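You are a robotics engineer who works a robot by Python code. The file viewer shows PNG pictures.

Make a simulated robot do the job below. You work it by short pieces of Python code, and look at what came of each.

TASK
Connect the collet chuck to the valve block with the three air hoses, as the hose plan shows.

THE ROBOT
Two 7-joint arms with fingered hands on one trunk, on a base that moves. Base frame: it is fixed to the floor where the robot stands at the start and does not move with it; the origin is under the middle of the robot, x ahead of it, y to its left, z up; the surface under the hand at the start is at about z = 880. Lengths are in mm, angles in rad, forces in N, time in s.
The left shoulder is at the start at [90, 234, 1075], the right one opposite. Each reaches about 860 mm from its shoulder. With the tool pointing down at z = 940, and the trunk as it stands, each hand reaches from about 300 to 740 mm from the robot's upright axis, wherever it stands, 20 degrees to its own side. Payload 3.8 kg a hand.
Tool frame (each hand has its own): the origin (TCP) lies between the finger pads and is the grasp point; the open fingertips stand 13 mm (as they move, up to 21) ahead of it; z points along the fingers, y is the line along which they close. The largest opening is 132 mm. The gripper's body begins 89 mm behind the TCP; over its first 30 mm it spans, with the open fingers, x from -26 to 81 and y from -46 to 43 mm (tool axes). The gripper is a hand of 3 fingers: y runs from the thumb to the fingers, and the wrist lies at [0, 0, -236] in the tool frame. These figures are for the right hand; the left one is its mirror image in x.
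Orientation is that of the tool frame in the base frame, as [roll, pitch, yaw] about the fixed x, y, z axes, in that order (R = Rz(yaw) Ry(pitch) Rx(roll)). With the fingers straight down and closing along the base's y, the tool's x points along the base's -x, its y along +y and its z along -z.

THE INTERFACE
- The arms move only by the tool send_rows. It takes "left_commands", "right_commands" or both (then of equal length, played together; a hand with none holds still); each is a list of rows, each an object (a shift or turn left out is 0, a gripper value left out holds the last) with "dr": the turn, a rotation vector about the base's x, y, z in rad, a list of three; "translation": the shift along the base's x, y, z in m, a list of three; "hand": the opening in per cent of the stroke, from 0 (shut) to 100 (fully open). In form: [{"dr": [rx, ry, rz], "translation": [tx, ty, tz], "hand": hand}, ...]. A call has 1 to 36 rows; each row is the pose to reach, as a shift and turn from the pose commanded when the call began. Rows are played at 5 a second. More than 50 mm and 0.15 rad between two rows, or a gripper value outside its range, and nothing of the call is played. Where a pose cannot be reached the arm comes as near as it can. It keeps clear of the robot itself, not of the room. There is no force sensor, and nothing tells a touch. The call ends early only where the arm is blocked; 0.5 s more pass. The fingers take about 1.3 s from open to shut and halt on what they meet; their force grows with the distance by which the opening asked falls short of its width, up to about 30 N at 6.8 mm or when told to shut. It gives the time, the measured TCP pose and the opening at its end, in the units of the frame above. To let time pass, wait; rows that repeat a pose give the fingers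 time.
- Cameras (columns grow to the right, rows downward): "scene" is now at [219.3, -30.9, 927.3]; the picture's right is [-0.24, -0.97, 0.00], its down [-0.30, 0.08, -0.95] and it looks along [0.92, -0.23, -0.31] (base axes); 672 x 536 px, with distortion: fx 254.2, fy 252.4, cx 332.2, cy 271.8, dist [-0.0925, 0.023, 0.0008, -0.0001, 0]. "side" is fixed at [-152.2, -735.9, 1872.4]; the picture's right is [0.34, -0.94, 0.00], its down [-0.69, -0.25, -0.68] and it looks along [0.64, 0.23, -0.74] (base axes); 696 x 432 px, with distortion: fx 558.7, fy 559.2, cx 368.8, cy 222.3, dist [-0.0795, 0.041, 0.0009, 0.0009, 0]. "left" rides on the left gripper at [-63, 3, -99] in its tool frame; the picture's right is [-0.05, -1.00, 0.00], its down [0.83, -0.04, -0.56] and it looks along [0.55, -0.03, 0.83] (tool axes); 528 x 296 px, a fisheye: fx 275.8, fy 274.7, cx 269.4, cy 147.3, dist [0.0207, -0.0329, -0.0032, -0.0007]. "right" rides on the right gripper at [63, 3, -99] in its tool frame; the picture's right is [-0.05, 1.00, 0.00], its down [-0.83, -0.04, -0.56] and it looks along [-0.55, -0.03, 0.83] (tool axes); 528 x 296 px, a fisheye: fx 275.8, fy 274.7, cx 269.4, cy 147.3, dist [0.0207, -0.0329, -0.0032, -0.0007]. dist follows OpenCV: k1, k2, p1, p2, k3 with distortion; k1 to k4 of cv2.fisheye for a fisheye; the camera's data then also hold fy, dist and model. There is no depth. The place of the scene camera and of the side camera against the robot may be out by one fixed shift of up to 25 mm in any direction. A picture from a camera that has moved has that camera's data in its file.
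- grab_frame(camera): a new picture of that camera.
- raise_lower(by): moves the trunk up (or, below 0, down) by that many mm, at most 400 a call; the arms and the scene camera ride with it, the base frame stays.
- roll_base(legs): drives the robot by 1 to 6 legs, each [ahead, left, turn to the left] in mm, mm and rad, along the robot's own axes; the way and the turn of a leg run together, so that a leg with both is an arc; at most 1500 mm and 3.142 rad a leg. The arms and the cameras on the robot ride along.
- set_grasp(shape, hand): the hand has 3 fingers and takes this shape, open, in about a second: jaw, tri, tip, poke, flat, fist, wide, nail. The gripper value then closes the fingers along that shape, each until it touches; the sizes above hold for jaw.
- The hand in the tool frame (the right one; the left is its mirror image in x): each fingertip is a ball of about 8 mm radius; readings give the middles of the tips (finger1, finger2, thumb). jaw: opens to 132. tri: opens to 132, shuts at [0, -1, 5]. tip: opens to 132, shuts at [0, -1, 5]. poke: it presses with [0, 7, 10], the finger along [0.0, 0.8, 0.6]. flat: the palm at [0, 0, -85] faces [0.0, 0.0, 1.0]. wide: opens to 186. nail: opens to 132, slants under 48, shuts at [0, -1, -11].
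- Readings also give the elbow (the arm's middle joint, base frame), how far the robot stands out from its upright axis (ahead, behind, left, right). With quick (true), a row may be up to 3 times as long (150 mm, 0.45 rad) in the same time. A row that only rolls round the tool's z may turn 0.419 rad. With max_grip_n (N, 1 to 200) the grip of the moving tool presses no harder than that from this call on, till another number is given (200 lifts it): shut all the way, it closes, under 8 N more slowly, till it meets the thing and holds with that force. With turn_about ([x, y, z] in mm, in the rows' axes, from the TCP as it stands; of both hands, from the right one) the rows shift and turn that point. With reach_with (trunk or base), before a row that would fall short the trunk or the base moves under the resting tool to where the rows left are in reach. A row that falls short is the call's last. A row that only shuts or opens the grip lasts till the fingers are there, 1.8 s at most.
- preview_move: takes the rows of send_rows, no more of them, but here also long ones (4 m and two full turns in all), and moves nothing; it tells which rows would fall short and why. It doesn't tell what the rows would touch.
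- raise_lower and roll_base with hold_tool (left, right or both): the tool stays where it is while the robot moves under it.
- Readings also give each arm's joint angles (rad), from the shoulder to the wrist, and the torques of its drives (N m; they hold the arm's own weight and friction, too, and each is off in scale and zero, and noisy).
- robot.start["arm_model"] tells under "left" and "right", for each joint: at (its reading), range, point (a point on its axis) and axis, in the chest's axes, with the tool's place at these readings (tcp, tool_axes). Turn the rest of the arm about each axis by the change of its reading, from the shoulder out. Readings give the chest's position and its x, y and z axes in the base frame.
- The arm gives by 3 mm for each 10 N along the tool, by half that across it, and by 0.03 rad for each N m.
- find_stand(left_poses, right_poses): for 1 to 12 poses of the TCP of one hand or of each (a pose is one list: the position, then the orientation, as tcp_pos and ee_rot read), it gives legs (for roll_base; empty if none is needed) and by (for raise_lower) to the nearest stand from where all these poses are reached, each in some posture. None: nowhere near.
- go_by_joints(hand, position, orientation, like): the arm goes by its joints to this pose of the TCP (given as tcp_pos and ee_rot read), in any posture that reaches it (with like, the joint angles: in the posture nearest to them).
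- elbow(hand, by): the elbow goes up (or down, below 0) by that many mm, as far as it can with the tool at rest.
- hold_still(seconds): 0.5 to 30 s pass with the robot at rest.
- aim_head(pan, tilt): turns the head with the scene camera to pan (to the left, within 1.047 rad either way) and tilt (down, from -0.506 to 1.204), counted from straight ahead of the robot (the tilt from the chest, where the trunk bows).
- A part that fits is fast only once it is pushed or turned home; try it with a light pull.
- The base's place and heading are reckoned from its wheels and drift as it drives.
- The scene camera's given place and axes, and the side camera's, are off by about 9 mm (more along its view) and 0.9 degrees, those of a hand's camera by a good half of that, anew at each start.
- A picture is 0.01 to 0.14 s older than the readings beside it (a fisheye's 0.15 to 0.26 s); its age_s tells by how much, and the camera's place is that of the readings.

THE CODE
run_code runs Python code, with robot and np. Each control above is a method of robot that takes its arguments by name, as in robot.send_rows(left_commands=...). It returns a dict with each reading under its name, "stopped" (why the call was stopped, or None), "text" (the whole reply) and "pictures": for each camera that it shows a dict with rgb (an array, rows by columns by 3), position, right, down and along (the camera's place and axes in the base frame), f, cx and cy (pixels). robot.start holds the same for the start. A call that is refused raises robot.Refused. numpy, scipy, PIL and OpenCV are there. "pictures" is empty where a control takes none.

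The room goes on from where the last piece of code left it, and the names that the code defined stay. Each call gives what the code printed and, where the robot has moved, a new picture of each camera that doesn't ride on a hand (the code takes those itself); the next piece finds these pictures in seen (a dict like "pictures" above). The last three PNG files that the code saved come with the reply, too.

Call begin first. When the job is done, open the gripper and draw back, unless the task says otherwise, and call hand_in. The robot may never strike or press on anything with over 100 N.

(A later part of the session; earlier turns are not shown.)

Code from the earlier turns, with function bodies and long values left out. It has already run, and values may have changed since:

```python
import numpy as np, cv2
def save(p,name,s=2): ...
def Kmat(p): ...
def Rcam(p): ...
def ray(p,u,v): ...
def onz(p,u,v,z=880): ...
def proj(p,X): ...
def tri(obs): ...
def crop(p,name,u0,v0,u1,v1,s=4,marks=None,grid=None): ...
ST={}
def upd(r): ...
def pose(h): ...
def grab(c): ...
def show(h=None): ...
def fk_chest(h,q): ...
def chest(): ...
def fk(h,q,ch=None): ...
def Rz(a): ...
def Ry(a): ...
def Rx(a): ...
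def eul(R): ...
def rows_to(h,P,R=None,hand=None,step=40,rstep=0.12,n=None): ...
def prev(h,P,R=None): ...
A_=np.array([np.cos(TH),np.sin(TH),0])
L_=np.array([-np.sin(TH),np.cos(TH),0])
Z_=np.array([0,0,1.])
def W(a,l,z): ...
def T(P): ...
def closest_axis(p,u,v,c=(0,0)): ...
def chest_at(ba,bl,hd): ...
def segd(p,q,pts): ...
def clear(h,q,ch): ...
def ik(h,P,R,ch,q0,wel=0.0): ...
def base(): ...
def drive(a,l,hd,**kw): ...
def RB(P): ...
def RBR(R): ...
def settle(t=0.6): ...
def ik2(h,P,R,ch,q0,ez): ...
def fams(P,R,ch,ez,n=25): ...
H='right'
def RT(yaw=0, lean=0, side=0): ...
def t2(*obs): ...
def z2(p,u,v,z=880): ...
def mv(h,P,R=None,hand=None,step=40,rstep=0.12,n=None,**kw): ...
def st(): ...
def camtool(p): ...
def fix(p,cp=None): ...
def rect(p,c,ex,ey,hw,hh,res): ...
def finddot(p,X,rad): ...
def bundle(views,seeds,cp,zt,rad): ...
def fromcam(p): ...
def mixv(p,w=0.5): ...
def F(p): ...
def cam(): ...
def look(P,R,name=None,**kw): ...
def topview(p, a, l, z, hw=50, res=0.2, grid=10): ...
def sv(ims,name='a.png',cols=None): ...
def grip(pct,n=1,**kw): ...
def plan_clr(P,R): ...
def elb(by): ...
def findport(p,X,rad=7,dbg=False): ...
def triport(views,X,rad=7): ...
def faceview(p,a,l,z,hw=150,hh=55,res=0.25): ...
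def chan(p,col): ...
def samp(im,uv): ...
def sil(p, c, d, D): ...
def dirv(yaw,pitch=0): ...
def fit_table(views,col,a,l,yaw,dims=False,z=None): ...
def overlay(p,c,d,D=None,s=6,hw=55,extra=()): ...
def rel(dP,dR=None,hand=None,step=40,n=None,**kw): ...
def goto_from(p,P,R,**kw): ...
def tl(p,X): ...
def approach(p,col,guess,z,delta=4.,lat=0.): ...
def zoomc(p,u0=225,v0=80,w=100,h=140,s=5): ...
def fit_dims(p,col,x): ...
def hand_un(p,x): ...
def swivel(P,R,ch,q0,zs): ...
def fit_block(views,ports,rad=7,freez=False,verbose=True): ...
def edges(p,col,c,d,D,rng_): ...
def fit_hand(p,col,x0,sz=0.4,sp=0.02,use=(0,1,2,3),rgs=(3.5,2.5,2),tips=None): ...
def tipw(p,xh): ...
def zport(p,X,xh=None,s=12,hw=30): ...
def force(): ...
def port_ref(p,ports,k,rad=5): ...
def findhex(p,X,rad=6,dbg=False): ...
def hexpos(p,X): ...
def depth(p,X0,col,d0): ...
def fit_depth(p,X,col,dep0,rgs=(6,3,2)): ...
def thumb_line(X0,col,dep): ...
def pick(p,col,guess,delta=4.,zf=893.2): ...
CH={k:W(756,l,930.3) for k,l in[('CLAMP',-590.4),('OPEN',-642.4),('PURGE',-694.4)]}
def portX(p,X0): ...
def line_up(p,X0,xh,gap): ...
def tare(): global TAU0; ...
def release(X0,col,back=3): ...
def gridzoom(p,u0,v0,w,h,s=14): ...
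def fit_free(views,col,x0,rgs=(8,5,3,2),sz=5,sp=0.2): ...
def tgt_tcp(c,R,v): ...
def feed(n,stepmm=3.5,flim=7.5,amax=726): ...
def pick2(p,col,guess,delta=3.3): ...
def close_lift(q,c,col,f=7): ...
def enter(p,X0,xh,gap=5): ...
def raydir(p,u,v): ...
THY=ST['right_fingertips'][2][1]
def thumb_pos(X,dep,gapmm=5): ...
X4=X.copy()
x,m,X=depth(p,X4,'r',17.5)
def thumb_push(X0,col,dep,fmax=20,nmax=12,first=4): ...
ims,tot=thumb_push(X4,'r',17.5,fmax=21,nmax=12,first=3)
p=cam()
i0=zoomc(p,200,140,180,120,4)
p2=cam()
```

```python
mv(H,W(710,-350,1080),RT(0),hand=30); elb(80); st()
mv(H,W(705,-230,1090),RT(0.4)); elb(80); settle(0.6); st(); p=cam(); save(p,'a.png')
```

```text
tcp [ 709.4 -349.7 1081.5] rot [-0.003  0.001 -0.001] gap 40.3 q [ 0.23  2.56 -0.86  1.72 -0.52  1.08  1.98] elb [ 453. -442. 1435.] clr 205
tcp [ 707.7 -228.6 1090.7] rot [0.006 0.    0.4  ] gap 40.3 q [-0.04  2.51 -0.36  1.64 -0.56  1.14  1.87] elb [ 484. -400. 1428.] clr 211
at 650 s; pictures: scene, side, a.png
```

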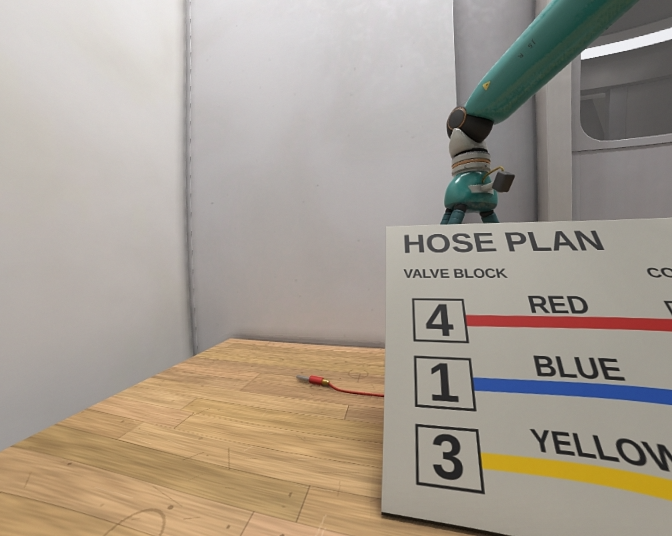

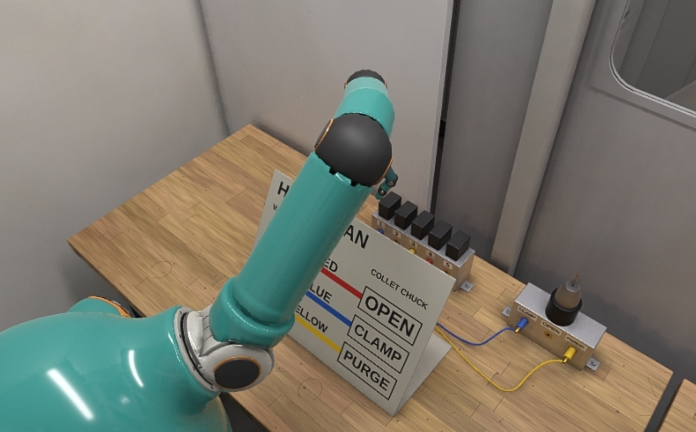

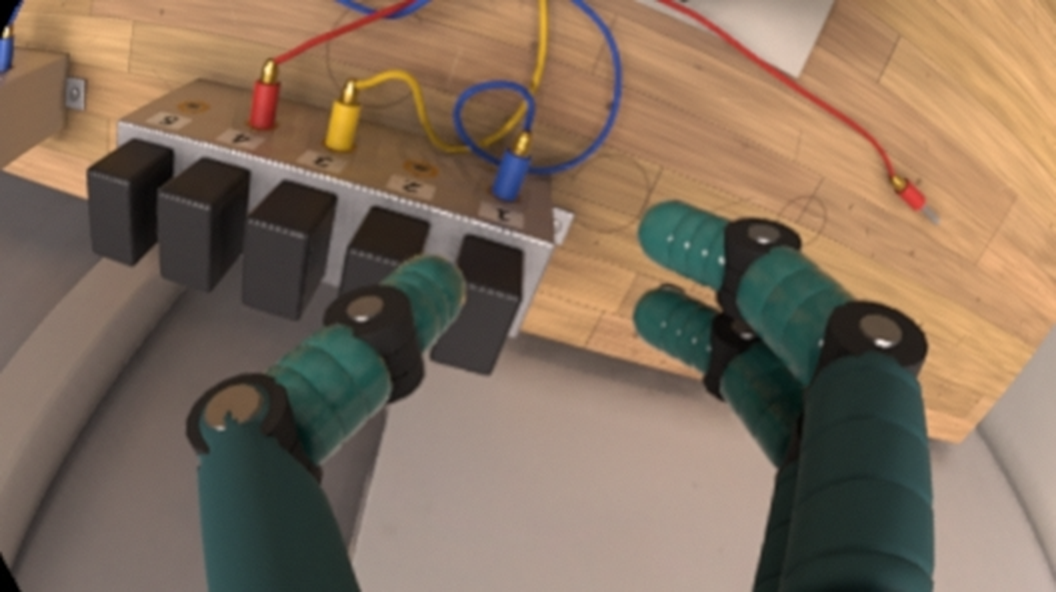

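```python
c0=onz(p,454,96,887.5); tp=onz(p,469,110,887.5); print(T(c0),T(tp))
drive(77,60,1.0); st()
```

```text
[668.856  32.401 887.5  ] [674.259  75.596 887.5  ]
base [79.553 59.49   0.995]
tcp [ 712.    47.2 1089.9] rot [0.004 0.    0.399] gap 40.3 q [-0.04  2.51 -0.36  1.64 -0.56  1.14  1.87] elb [ 488. -123. 1426.] clr 231
at 652 s; pictures: scene, side
```

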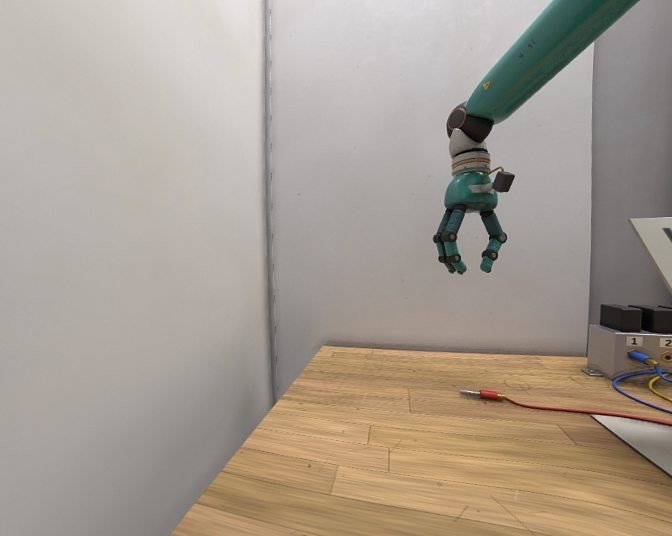

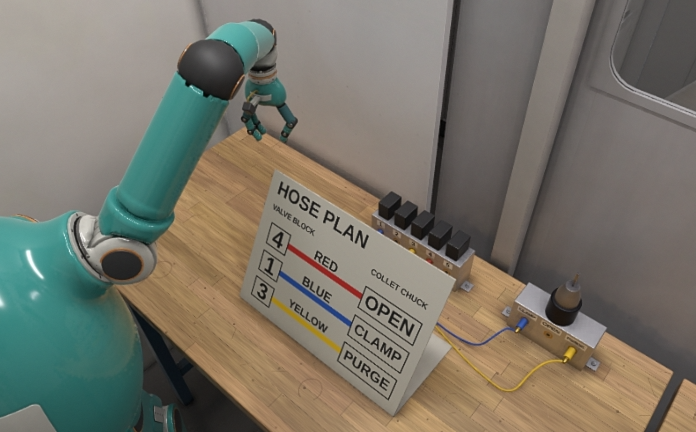

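```python
p=look(W(672,34,990),RT(1.42)); elb(60); settle(0.5); p=cam(); st()
sv([topview(p,672,34,887.5)]); save(p,'b.png')
```

```text
tcp [672.1  35.8 987.7] rot [0.007 0.    1.421] gap 40.3 q [-0.14  2.47 -0.4   1.91 -0.67  0.82  0.98] elb [ 503. -123. 1413.] clr 150
at 657 s; pictures: scene, side, a.png, b.png
```

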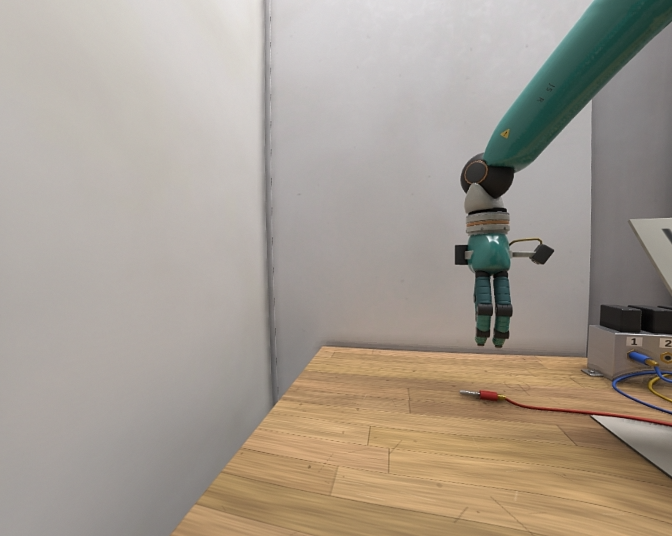

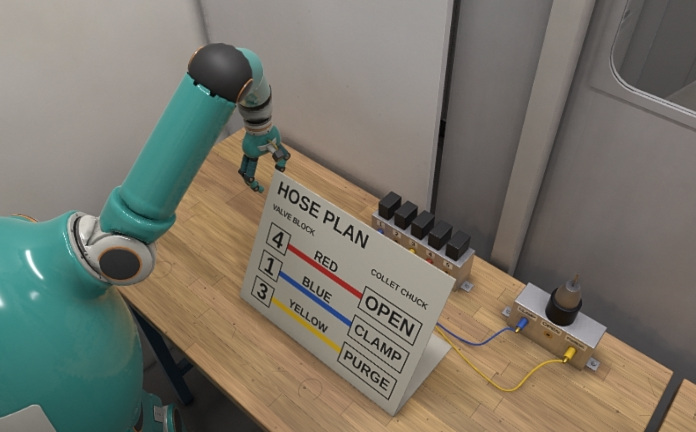

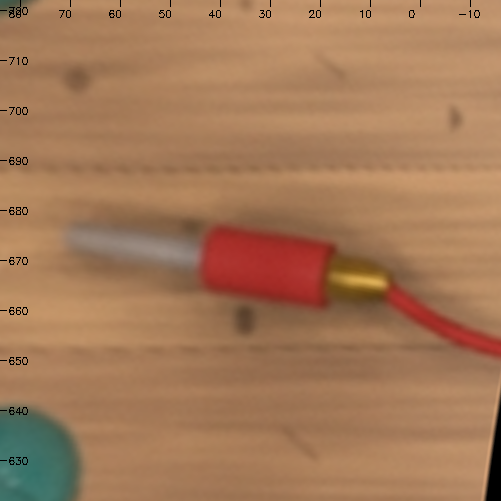

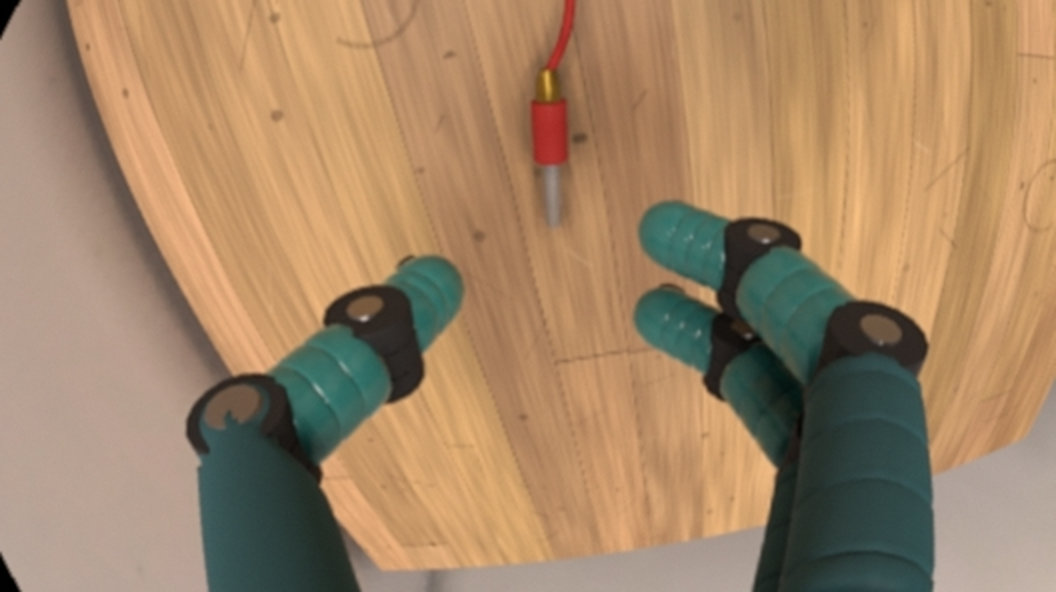

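```python
x,(c,d,D)=fit_table([p],'r',669,31,1.42)
p=look(c-3*d+45*Z_,RT(x[2])); st()
q,x,c,d=pick2(p,'r',x,delta=4.0); save(q,'a.png')
```

```text
fit [668.592  29.321   1.431] rms 0.73 n [[18, 13, 7, 3]]
tcp [669.4  24.2 932.8] rot [-0.003 -0.003  1.43 ] gap 40.4 q [-0.24  2.34 -0.35  1.94 -0.88  0.72  1.1 ] elb [ 531. -135. 1381.] clr 105
fit [667.967  30.422   1.42 ] rms 0.53 n [[18, 14, 7, 3]]
fit [668.245  29.743   1.422] rms 0.69 n [[18, 14, 7, 3]]
plug in tool [-2.6  0.  28.1] dir [-1.    -0.001 -0.007] tcp z 915.6
tcp [668.   27.6 915.9] rot [-0.005  0.009  1.422] gap 40.4 q [-0.35  2.33 -0.26  1.93 -0.91  0.68  1.16] elb [ 539. -128. 1374.] clr 99
fit [668.245  29.743   1.422] rms 0.69 n [[18, 14, 7, 3]]
fit [668.782  29.64    1.423] rms 0.8 n [[18, 14, 7, 3]]
plug in tool [-4.  -1.  12.9] dir [-1.     0.003  0.002] tcp z 900.4
tcp [667.3  25.8 900.3] rot [-0.003 -0.003  1.42 ] gap 20.6 q [-0.42  2.31 -0.22  1.93 -0.94  0.64  1.17] elb [ 545. -127. 1360.] clr 88
fit [668.782  29.64    1.423] rms 0.8 n [[18, 14, 7, 3]]
fit [668.036  29.716   1.422] rms 0.78 n [[18, 14, 7, 3]]
plug in tool [-4.9 -0.   8.4] dir [-1.     0.    -0.002] tcp z 895.9
tcp [667.   24.3 895.2] rot [0.007 0.002 1.422] gap 20.6 q [-0.45  2.3  -0.2   1.91 -0.94  0.65  1.16] elb [ 549. -128. 1358.] clr 86
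[-0.2  0.2  0. ] 20.6
z 894.1 [-0.2  0.6 -2.1] 20.5
fit [668.673  29.412   1.426] rms 0.87 n [[17, 14, 7, 3]]
in tool [-2.9 -0.5  6.6] [-1.     0.005 -0.002]
at 665 s; pictures: scene, side, a.png
```

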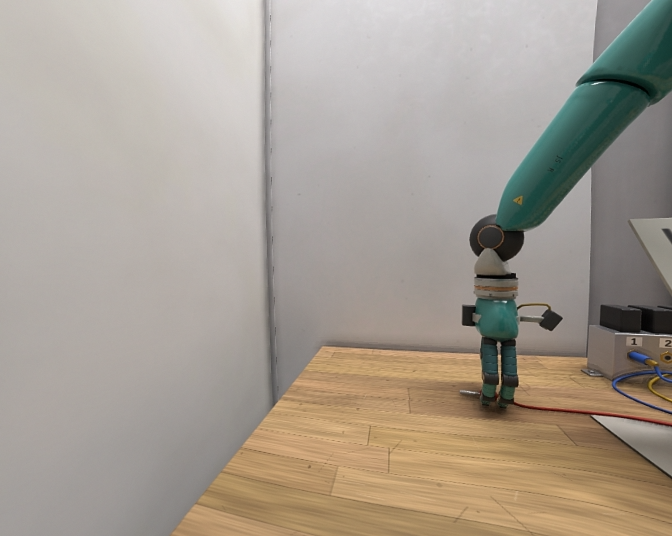

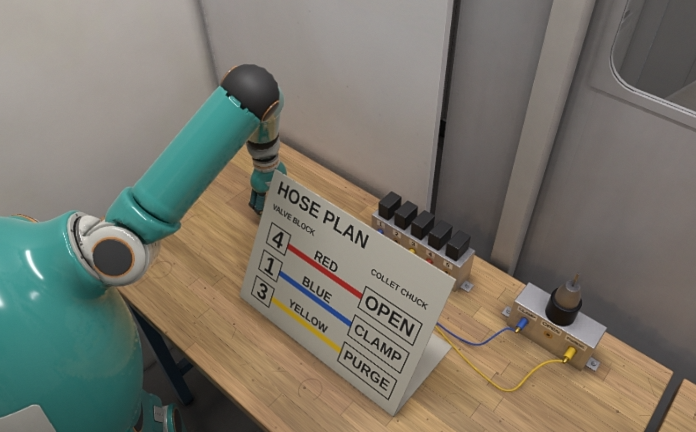

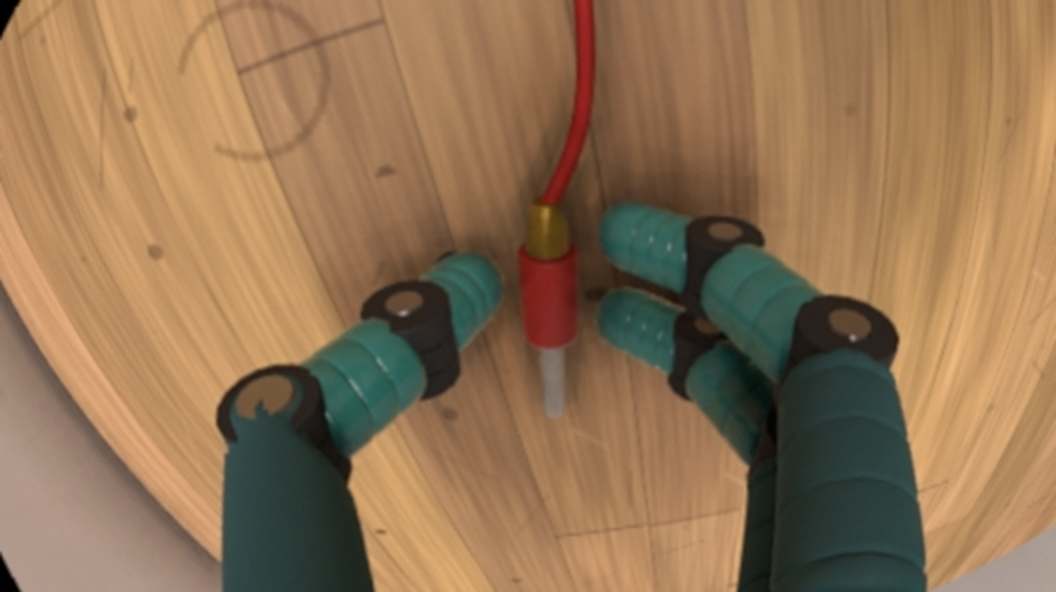

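```python
xh,g2,g3=close_lift(q,c,'r'); print(xh)
sv([zoomc(q,235,90,85,140,4),zoomc(g2,235,90,85,140,4),zoomc(g3,235,90,85,140,4)])
```

```text
[[11.9, 11.6, 4.9], [-11.7, 13.0, 5.3], [0.2, -12.7, 4.1]]
9.1 [[11.9, 11.6, 4.9], [-11.7, 13.0, 5.3], [0.2, -12.7, 4.1]]
tcp [667.6  25.4 922.9] rot [0.008 0.    1.421] gap 9.1 q [-0.29  2.33 -0.3   1.93 -0.89  0.71  1.13] elb [ 535. -133. 1373.] clr 101
hand fit [-2.603  0.052  6.617 -0.085  0.025] tip [-43.44  -3.43   5.61] rms 0.42 [ 4 14  7  3]
hand fit [-2.669 -0.314  6.656 -0.071  0.005] tip [-43.56  -3.24   6.45] rms 0.46 [ 5 13  7  3]
[-2.669 -0.314  6.656 -0.071  0.005]
at 668 s; pictures: scene, side, a.png
```

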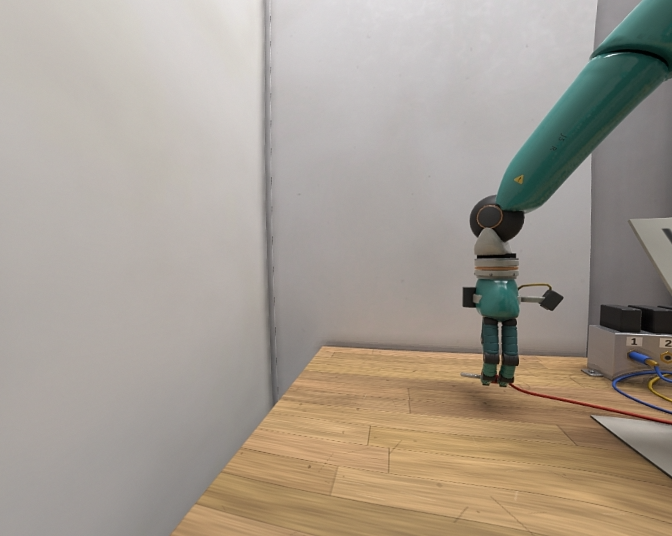

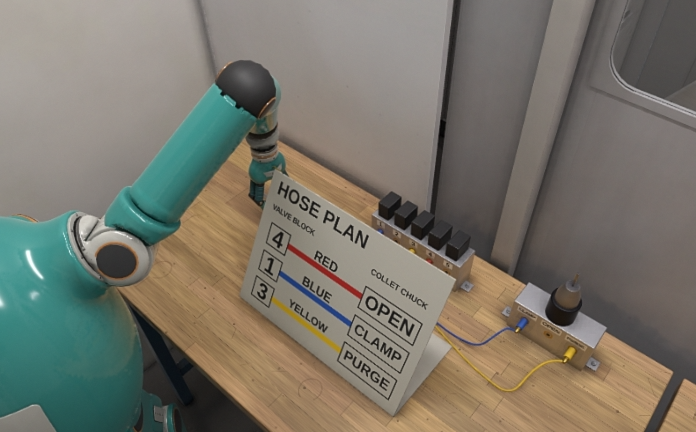

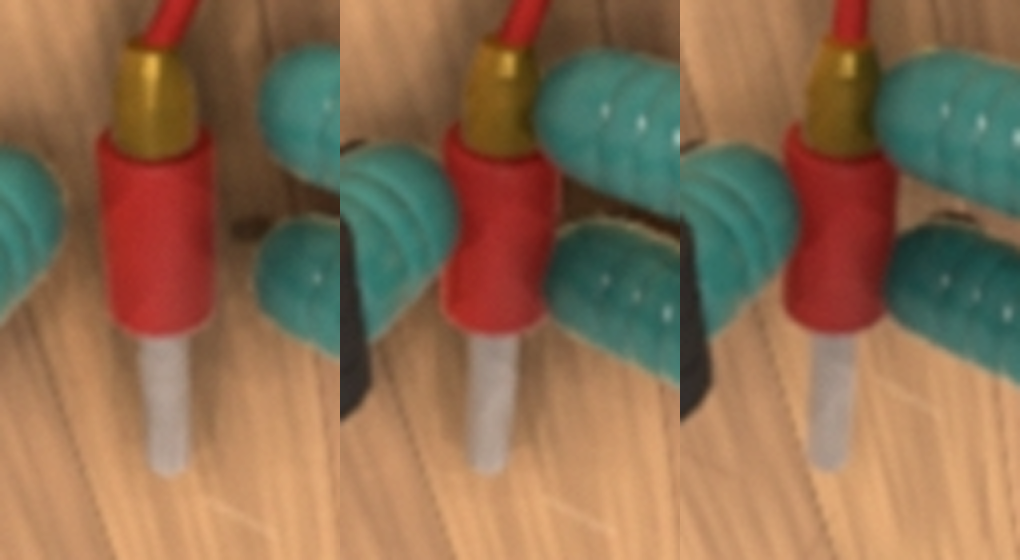

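```python
G0=g3
mv(H,W(685,0,1010),RT(1.2),step=25); elb(80); mv(H,W(700,-50,1120),RT(0.6),step=25); elb(80); st()
drive(77,-90,1.0); st()
settle(0.5); p=cam(); save(p,'a.png')
```

```text
tcp [ 699.3  -49.5 1119.5] rot [-0.002 -0.003  0.606] gap 9.0 q [ 0.38  2.55 -0.78  1.74 -0.62  1.22  1.52] elb [ 446. -188. 1435.] clr 231
base [ 74.529 -89.297   0.994]
tcp [ 694.7 -201.  1118.7] rot [-0.002 -0.003  0.6  ] gap 9.0 q [ 0.37  2.55 -0.78  1.74 -0.61  1.22  1.52] elb [ 442. -338. 1435.] clr 231
at 675 s; pictures: scene, side, a.png
```

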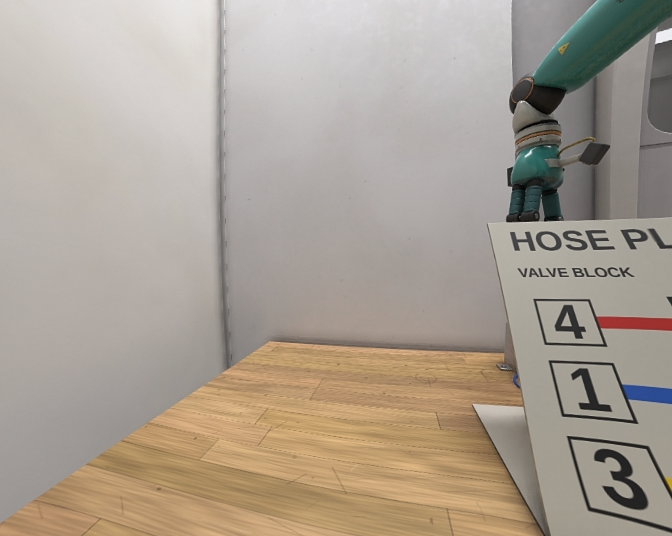

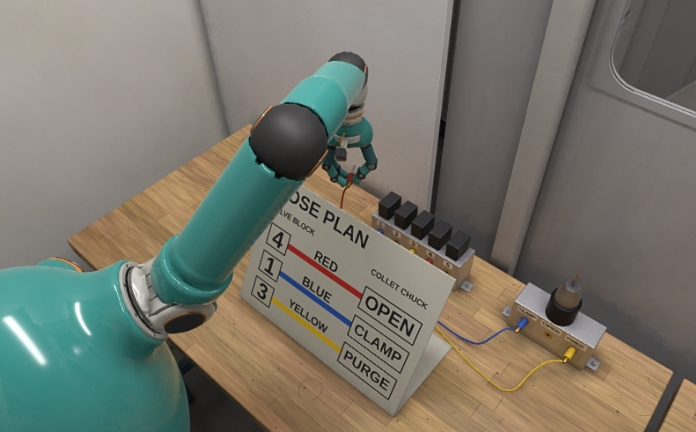

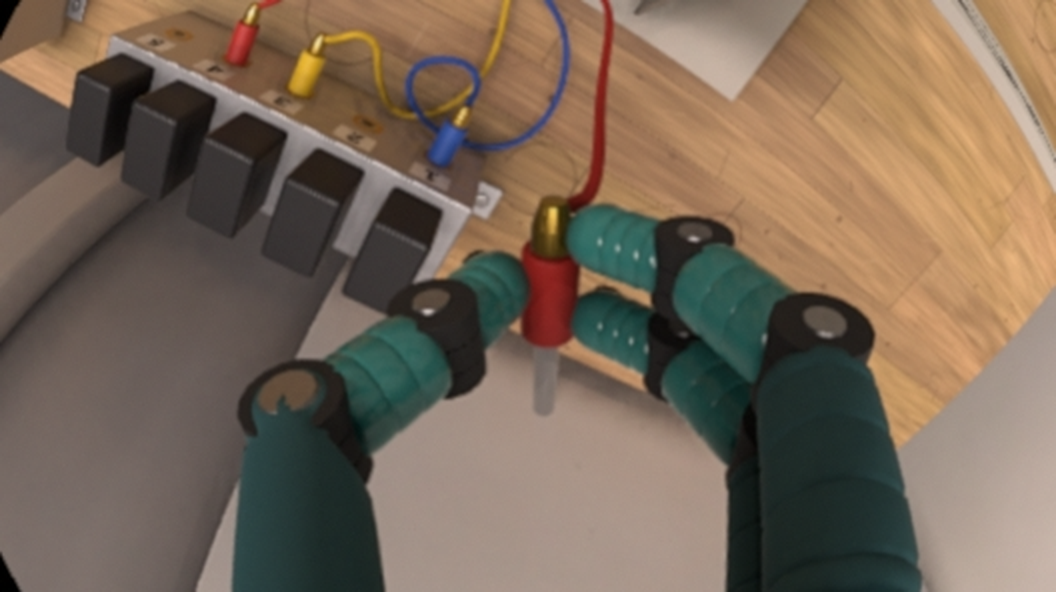

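```python
mv(H,W(695,-200,1160),RT(0.08),step=25); elb(60); st()
drive(77,-260,1.0); settle(0.5); p1=cam(); st()
drive(77,-400,1.0); settle(0.5); p2=cam(); st()
save(p1,'a.png'); save(p2,'b.png')
```

```text
tcp [ 694.  -199.1 1161.8] rot [-0.003  0.     0.082] gap 8.7 q [ 0.44  2.54 -0.73  1.65 -0.64  1.37  2.07] elb [ 437. -348. 1435.] clr 267
base [  73.987 -259.759    0.991]
tcp [ 694.  -369.6 1161. ] rot [0.003 0.002 0.079] gap 8.7 q [ 0.44  2.54 -0.73  1.65 -0.64  1.37  2.07] elb [ 437. -517. 1432.] clr 266
base [  80.793 -395.729    0.993]
tcp [ 699.7 -506.2 1160.2] rot [0.003 0.002 0.081] gap 8.8 q [ 0.44  2.54 -0.73  1.65 -0.64  1.37  2.07] elb [ 441. -653. 1436.] clr 268
at 684 s; pictures: scene, side, a.png, b.png
```

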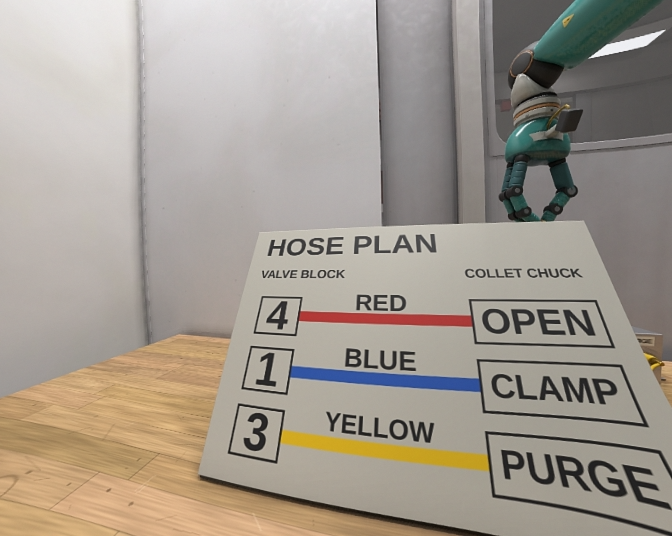

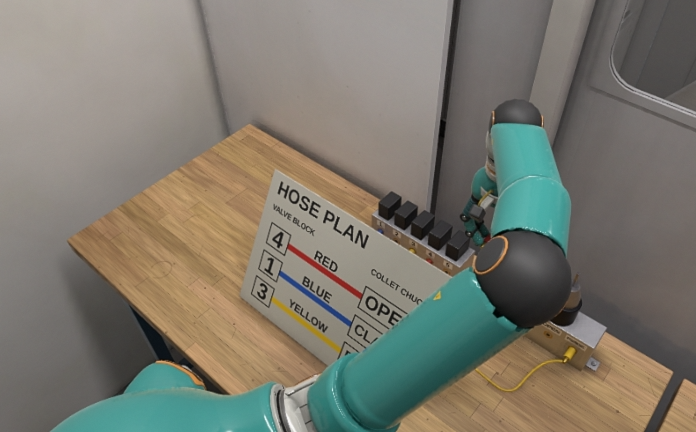

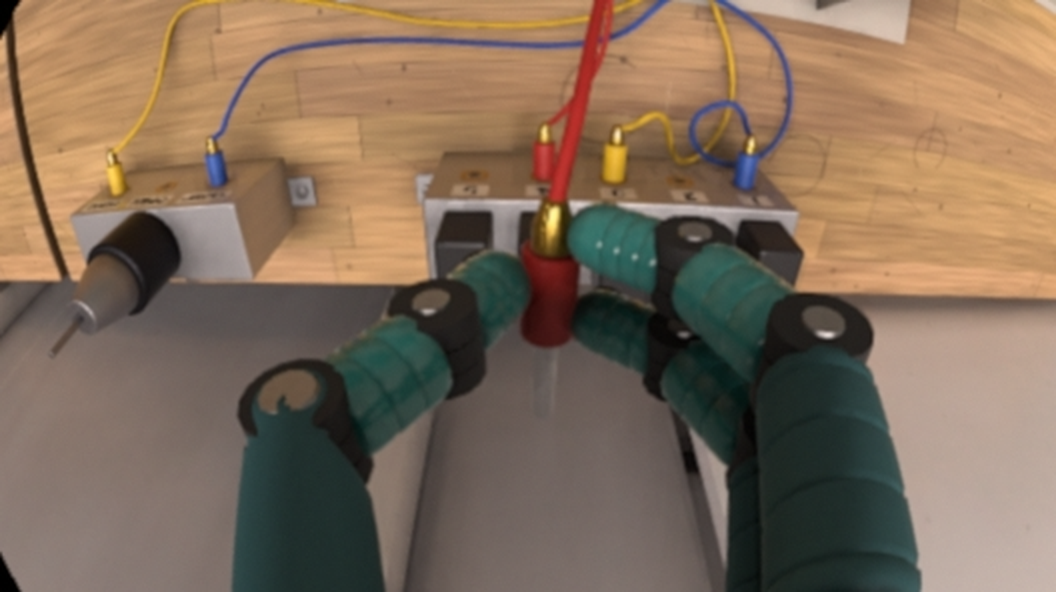

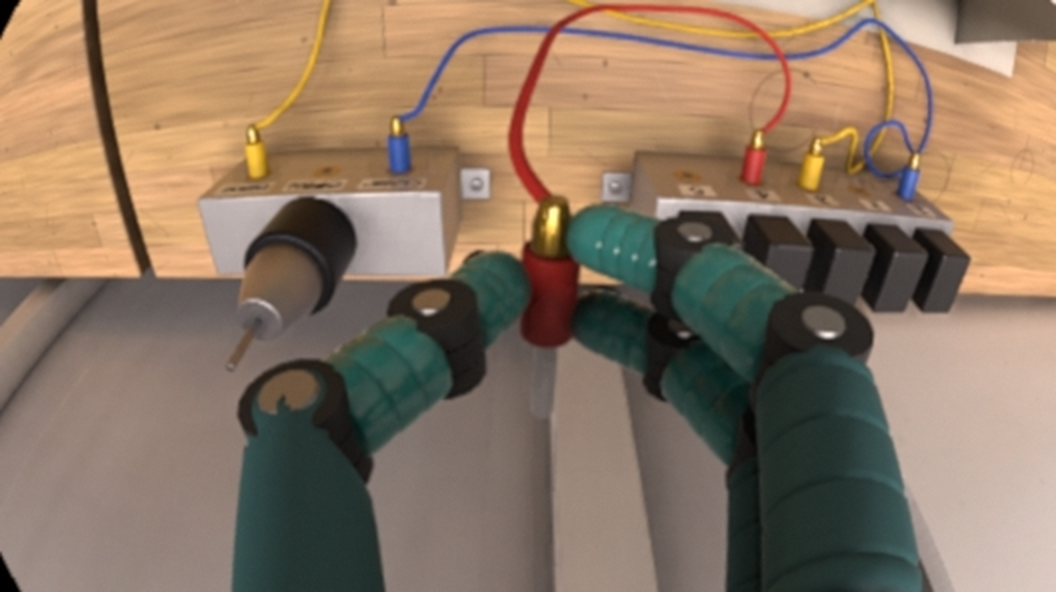

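```python
mv(H,W(675,-520,1080),RT(0.08),step=25); elb(60)
drive(77,-520,1.0); st(); settle(0.5); pa=cam()
pb=look(W(675,-643,1000),RT(0.075),step=20); elb(60); settle(0.5); pb=cam(); st()
save(pb,'a.png'); save(pa,'b.png')
```

```text
base [  75.704 -520.064    0.991]
tcp [ 669.9 -643.3 1080.6] rot [0.001 0.001 0.08 ] gap 8.6 q [ 0.46  2.56 -0.9   1.9  -0.68  1.09  2.09] elb [ 432. -784. 1433.] clr 232
tcp [ 673.2 -640.1 1000.1] rot [-0.001  0.001  0.071] gap 8.6 q [ 0.13  2.52 -0.85  1.95 -0.57  0.78  2.01] elb [ 469. -737. 1429.] clr 179
at 693 s; pictures: scene, side, a.png, b.png
```

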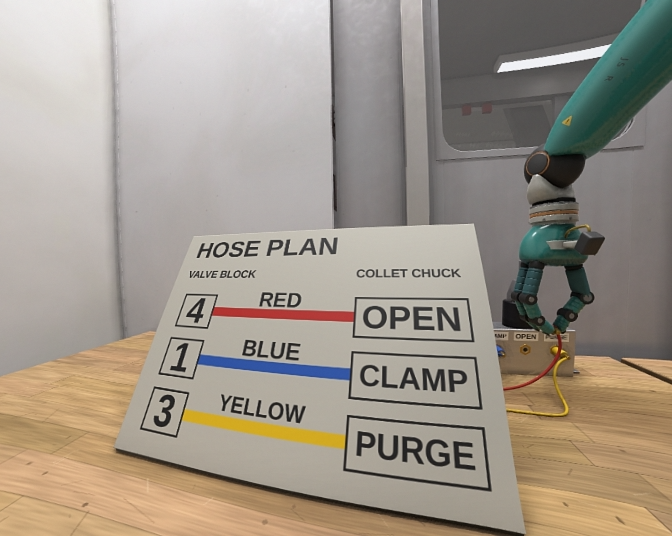

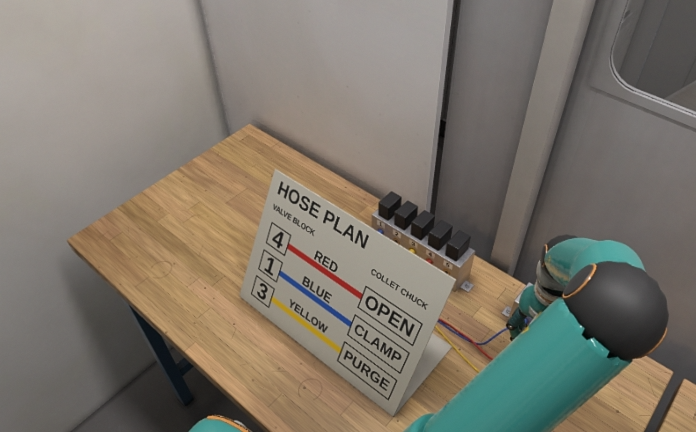

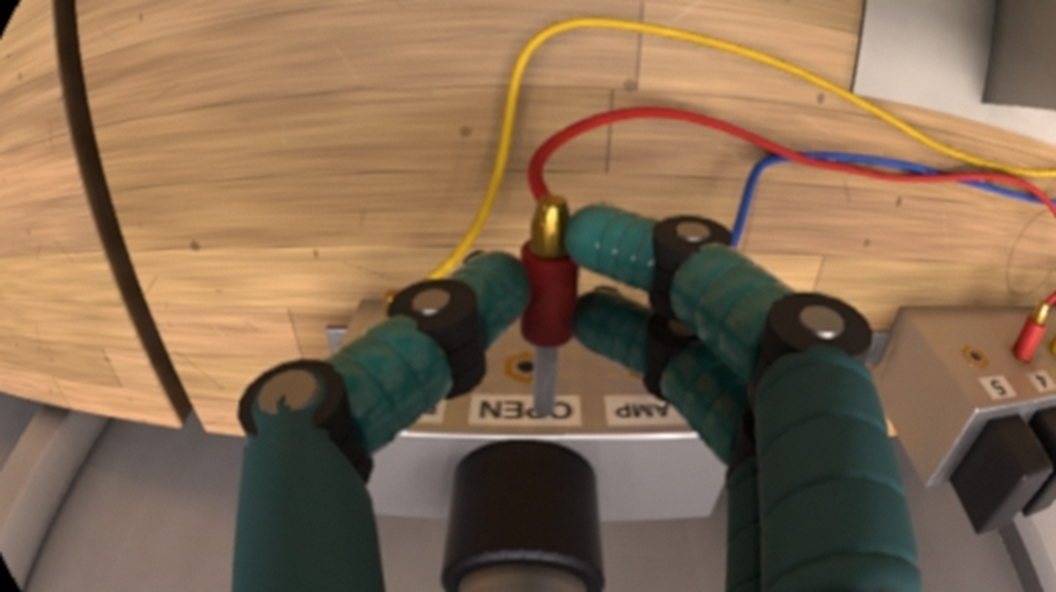

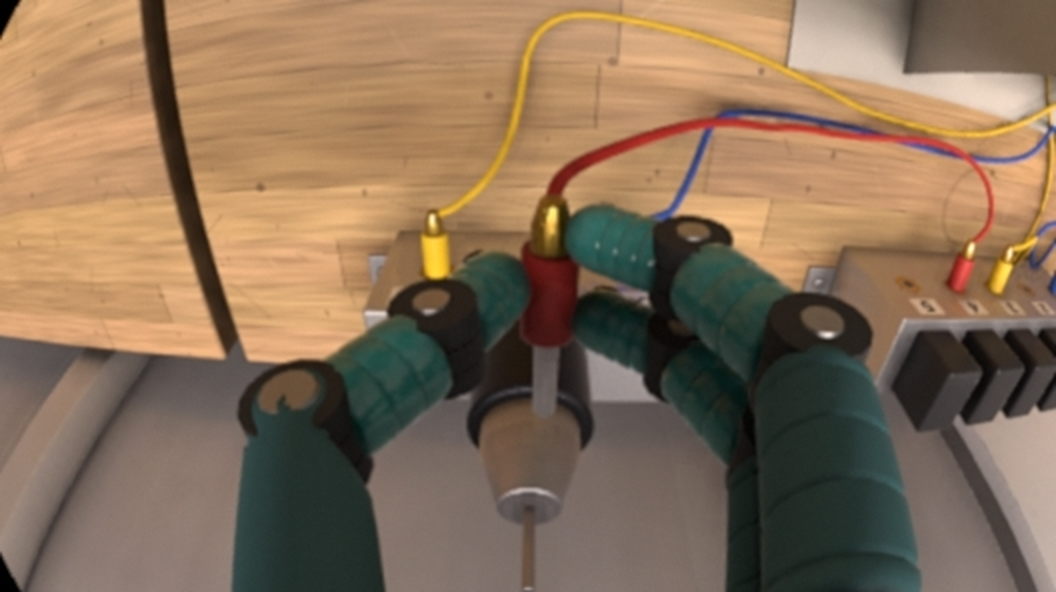

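```python
def tri(obs):
    Am=np.zeros((3,3)); b=np.zeros(3)
    for pp_,u,v in obs:
        o,d=ray(pp_,u,v); d=d/np.linalg.norm(d); M=np.eye(3)-np.outer(d,d); Am+=M; b+=M@o
    X=np.linalg.solve(Am,b); return X,[np.round(proj(pp_,X[None])[0]-[u,v],1) for pp_,u,v in obs]
X,e=tri([(pa,264,253),(p2,128,161),(p1,40,160)]); print('pin base',T(X).round(),e)
Xb=X
X,e=tri([(p2,115,184),(p1,26,178)]); print('pin tip',T(X).round(),e)
# widths in pa at axis
for nm,v,u0,u1 in [('cone top',253,248,281),('cone base',218,239,290),('collar top',212,234,297)]:
    o,d=ray(pa,(u0+u1)/2,v); s=((Xb-o)@A_)/(d@A_); P=o+d*s; P0=onz(pa,u0,v,P[2]); P1=onz(pa,u1,v,P[2]); print(nm,T(P).round(),np.linalg.norm(P0-P1)/2)
xh2=fit_hand(pb,'r',xh,rgs=(6,4,2.5,2),sz=0.2,sp=0.01); print(xh,xh2)
print(CH, T(onz(pb,261,183,930.3)))
sv([zoomc(G0,235,90,85,140,4),zoomc(pa,235,90,85,140,4),zoomc(pb,235,90,85,140,4)])
```

```text
pin base [ 787. -647. 1061.] [array([-0.5,  1.9]), array([-0.2, -0.3]), array([ 0.6, -0.9])]
pin tip [ 787. -644. 1097.] [array([-0. ,  0.4]), array([ 0. , -0.4])]
cone top [ 787. -646. 1059.] 12.979314388170785
cone base [ 787. -647. 1021.] 22.48963016393252
collar top [ 787. -646. 1014.] 28.432909613242202
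hand fit [-2.642 -0.378  6.693 -0.086  0.031] tip [-43.47  -3.88   5.43] rms 0.67 [ 6 14  7  3]
[-2.669 -0.314  6.656 -0.071  0.005] [-2.642 -0.378  6.693 -0.086  0.031]
{'CLAMP': array([ 508.532, -813.328,  930.3  ]), 'OPEN': array([ 490.751, -862.193,  930.3  ]), 'PURGE': array([ 472.969, -911.059,  930.3  ])} [ 757.153 -647.553  930.3  ]
at 693 s; pictures: a.png
```

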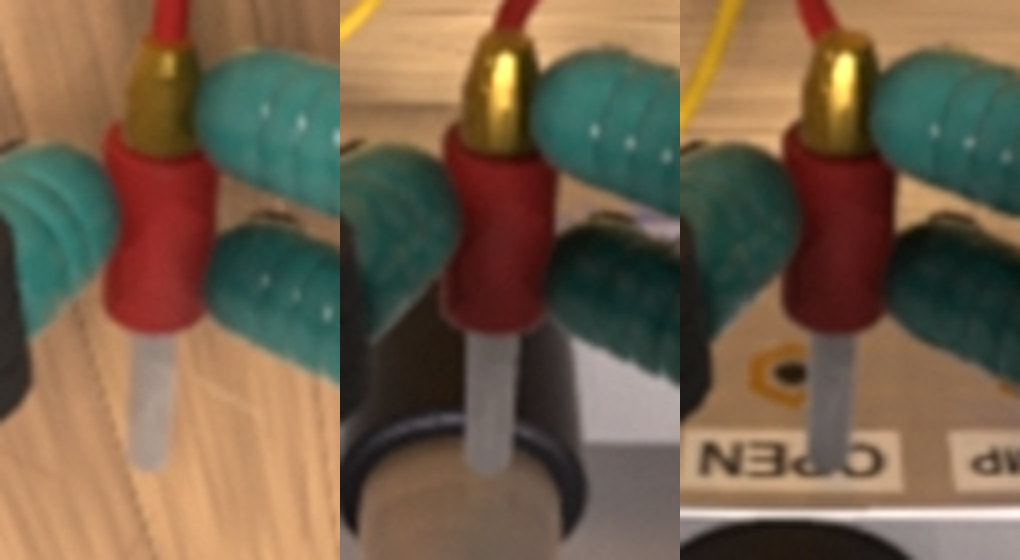

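```python
xh=np.array([-2.65,-0.35,6.7,-0.083,0.012])
XO=W(757.2,-647.3,930.3)
pc=look(W(680,-649,955),RT(0.083),step=15); tare()
p=look(W(699,-647.5,937.5),RT(0.083),step=8); st(); print(force()); tare()
uv=[(findport(v,XO,6),findhex(v,XO,6)[0]) for v in (pc,p)]; print(uv)
X,e=tri([(pc,*uv[0][1]),(p,*uv[1][1]),(pb,262,183.5)]); print(T(X),e)
for v,u in zip((pc,p),uv): print(T(onz(v,*u[1],930.3)))
t,d=tipw(p,xh); print('tip',T(t),T(d)); save(p,'a.png')
```

```text
tcp [ 699.4 -646.1  936.8] rot [0.001 0.    0.082] gap 8.6 q [ 0.    2.32 -0.76  1.85 -0.74  0.72  2.09] elb [ 515. -751. 1384.] clr 173
[-0.  -0.   1.2]
[(array([276.232, 218.419]), array([276.298, 217.944])), (array([268.09 , 220.329]), array([268.088, 220.018]))]
[ 756.924 -646.707  931.357] [array([ 0.6, -0.4]), array([-0.7,  0.3]), array([-0. ,  0.2])]
[ 758.559 -647.001  930.3  ]
[ 757.892 -646.282  930.3  ]
tip [ 743.169 -645.117  931.797] [ 1.    -0.001  0.012]
at 697 s; pictures: scene, side, a.png
```

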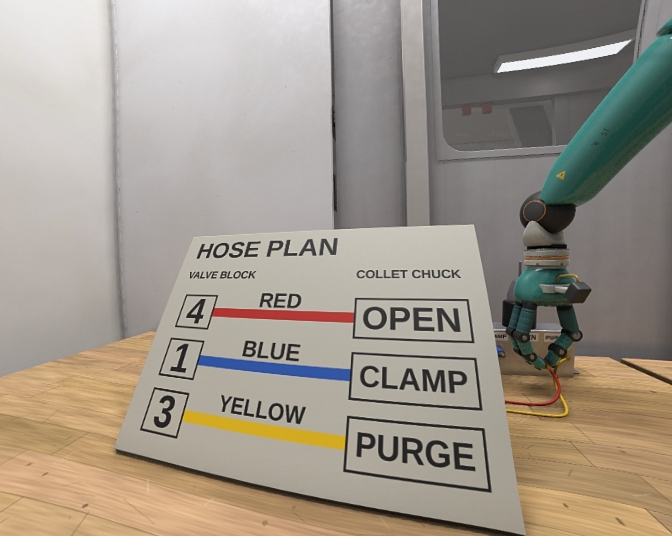

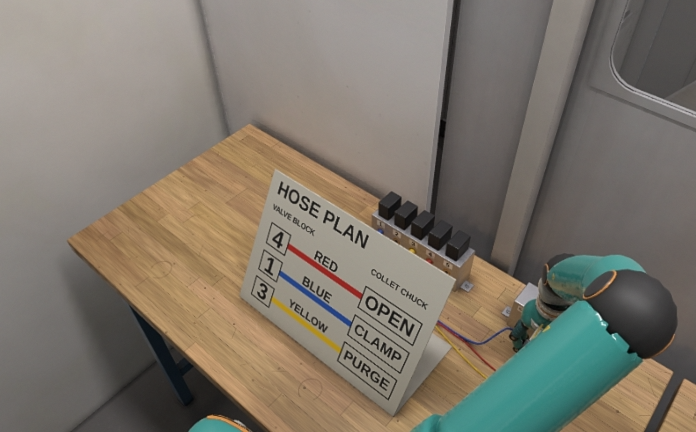

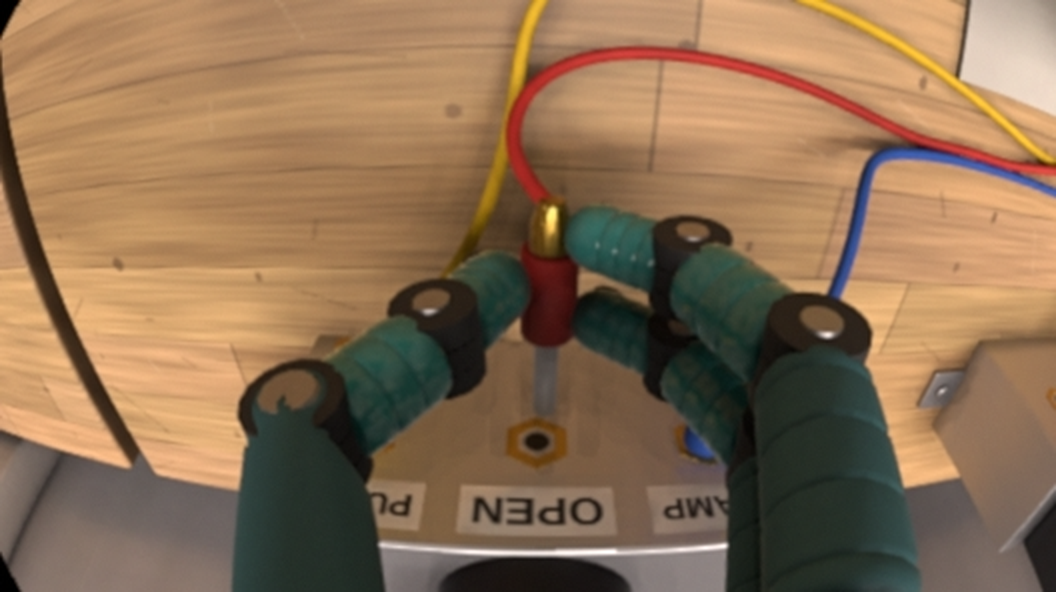

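```python
XO=W(757.7,-646.6,930.6)
pp=enter(p,XO,xh)
```

```text
[5.91  0.568 0.149] [ 0.1 -0.1 -0. ]
[ 711.233 -647.012  936.84 ] [-0.   0.1 -0.3]
[ 714.1 -646.4  936.3] F [ 0.6 -0.1 -0. ] 8.6
[ 718.  -646.5  935.5] F [0.1 0.3 0.2] 8.6
[ 719.1 -645.6  936.8] F [ 0.  -0.1  0.1] 8.6
at 703 s; pictures: scene, side, a.png
```

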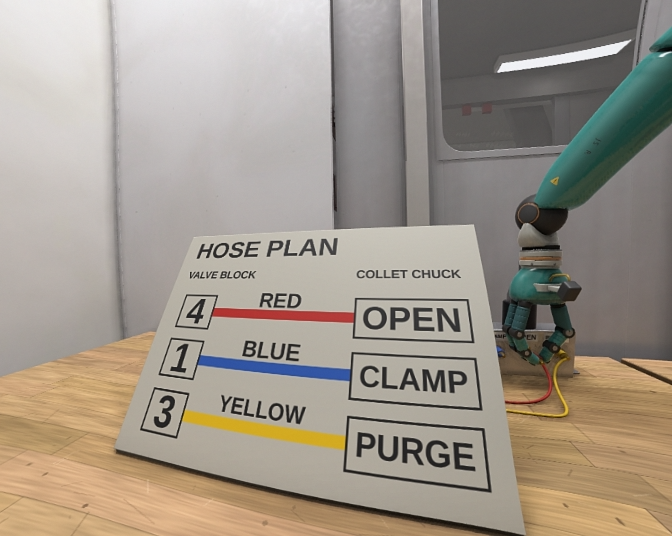

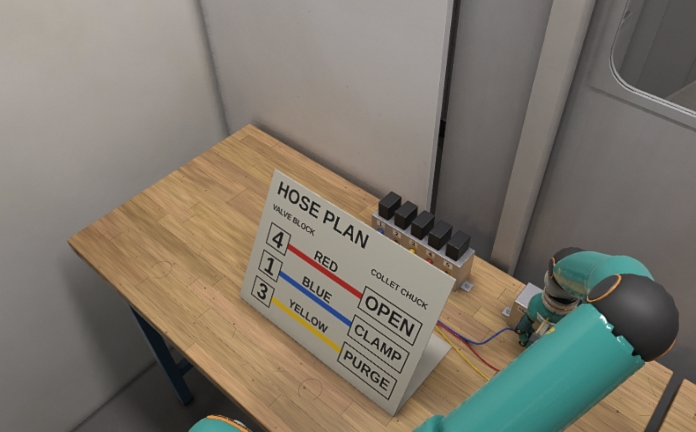

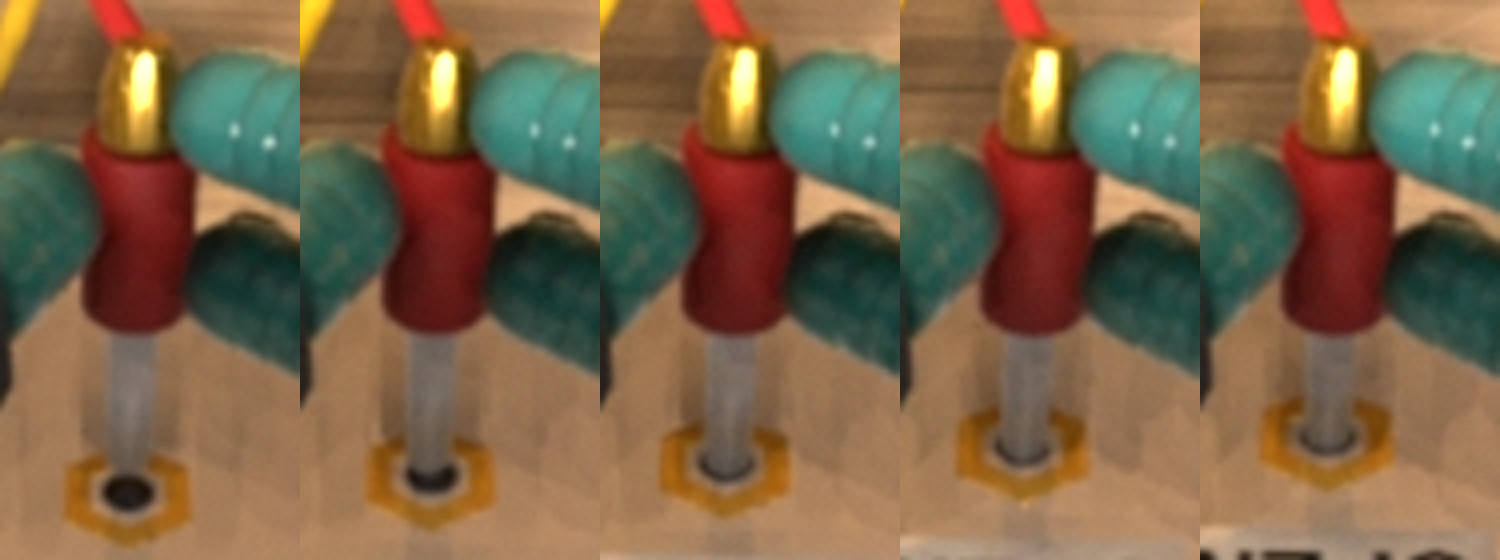

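```python
rel(2.5*A_,step=1.5); grip(0,max_grip_n=20); ims,pp=feed(6,stepmm=2.8,flim=8,amax=757.7-29); sv(ims)
```

```text
[ 722.8 -645.9  937. ] F [ 3.5  0.  -0. ] 8.0
[ 723.  -646.1  935.6] F [ 7.1  0.4 -0.7] 8.0
[ 724.5 -646.   935.3] F [10.2  0.5 -1.7] 8.0
at 708 s; pictures: scene, side, a.png
```

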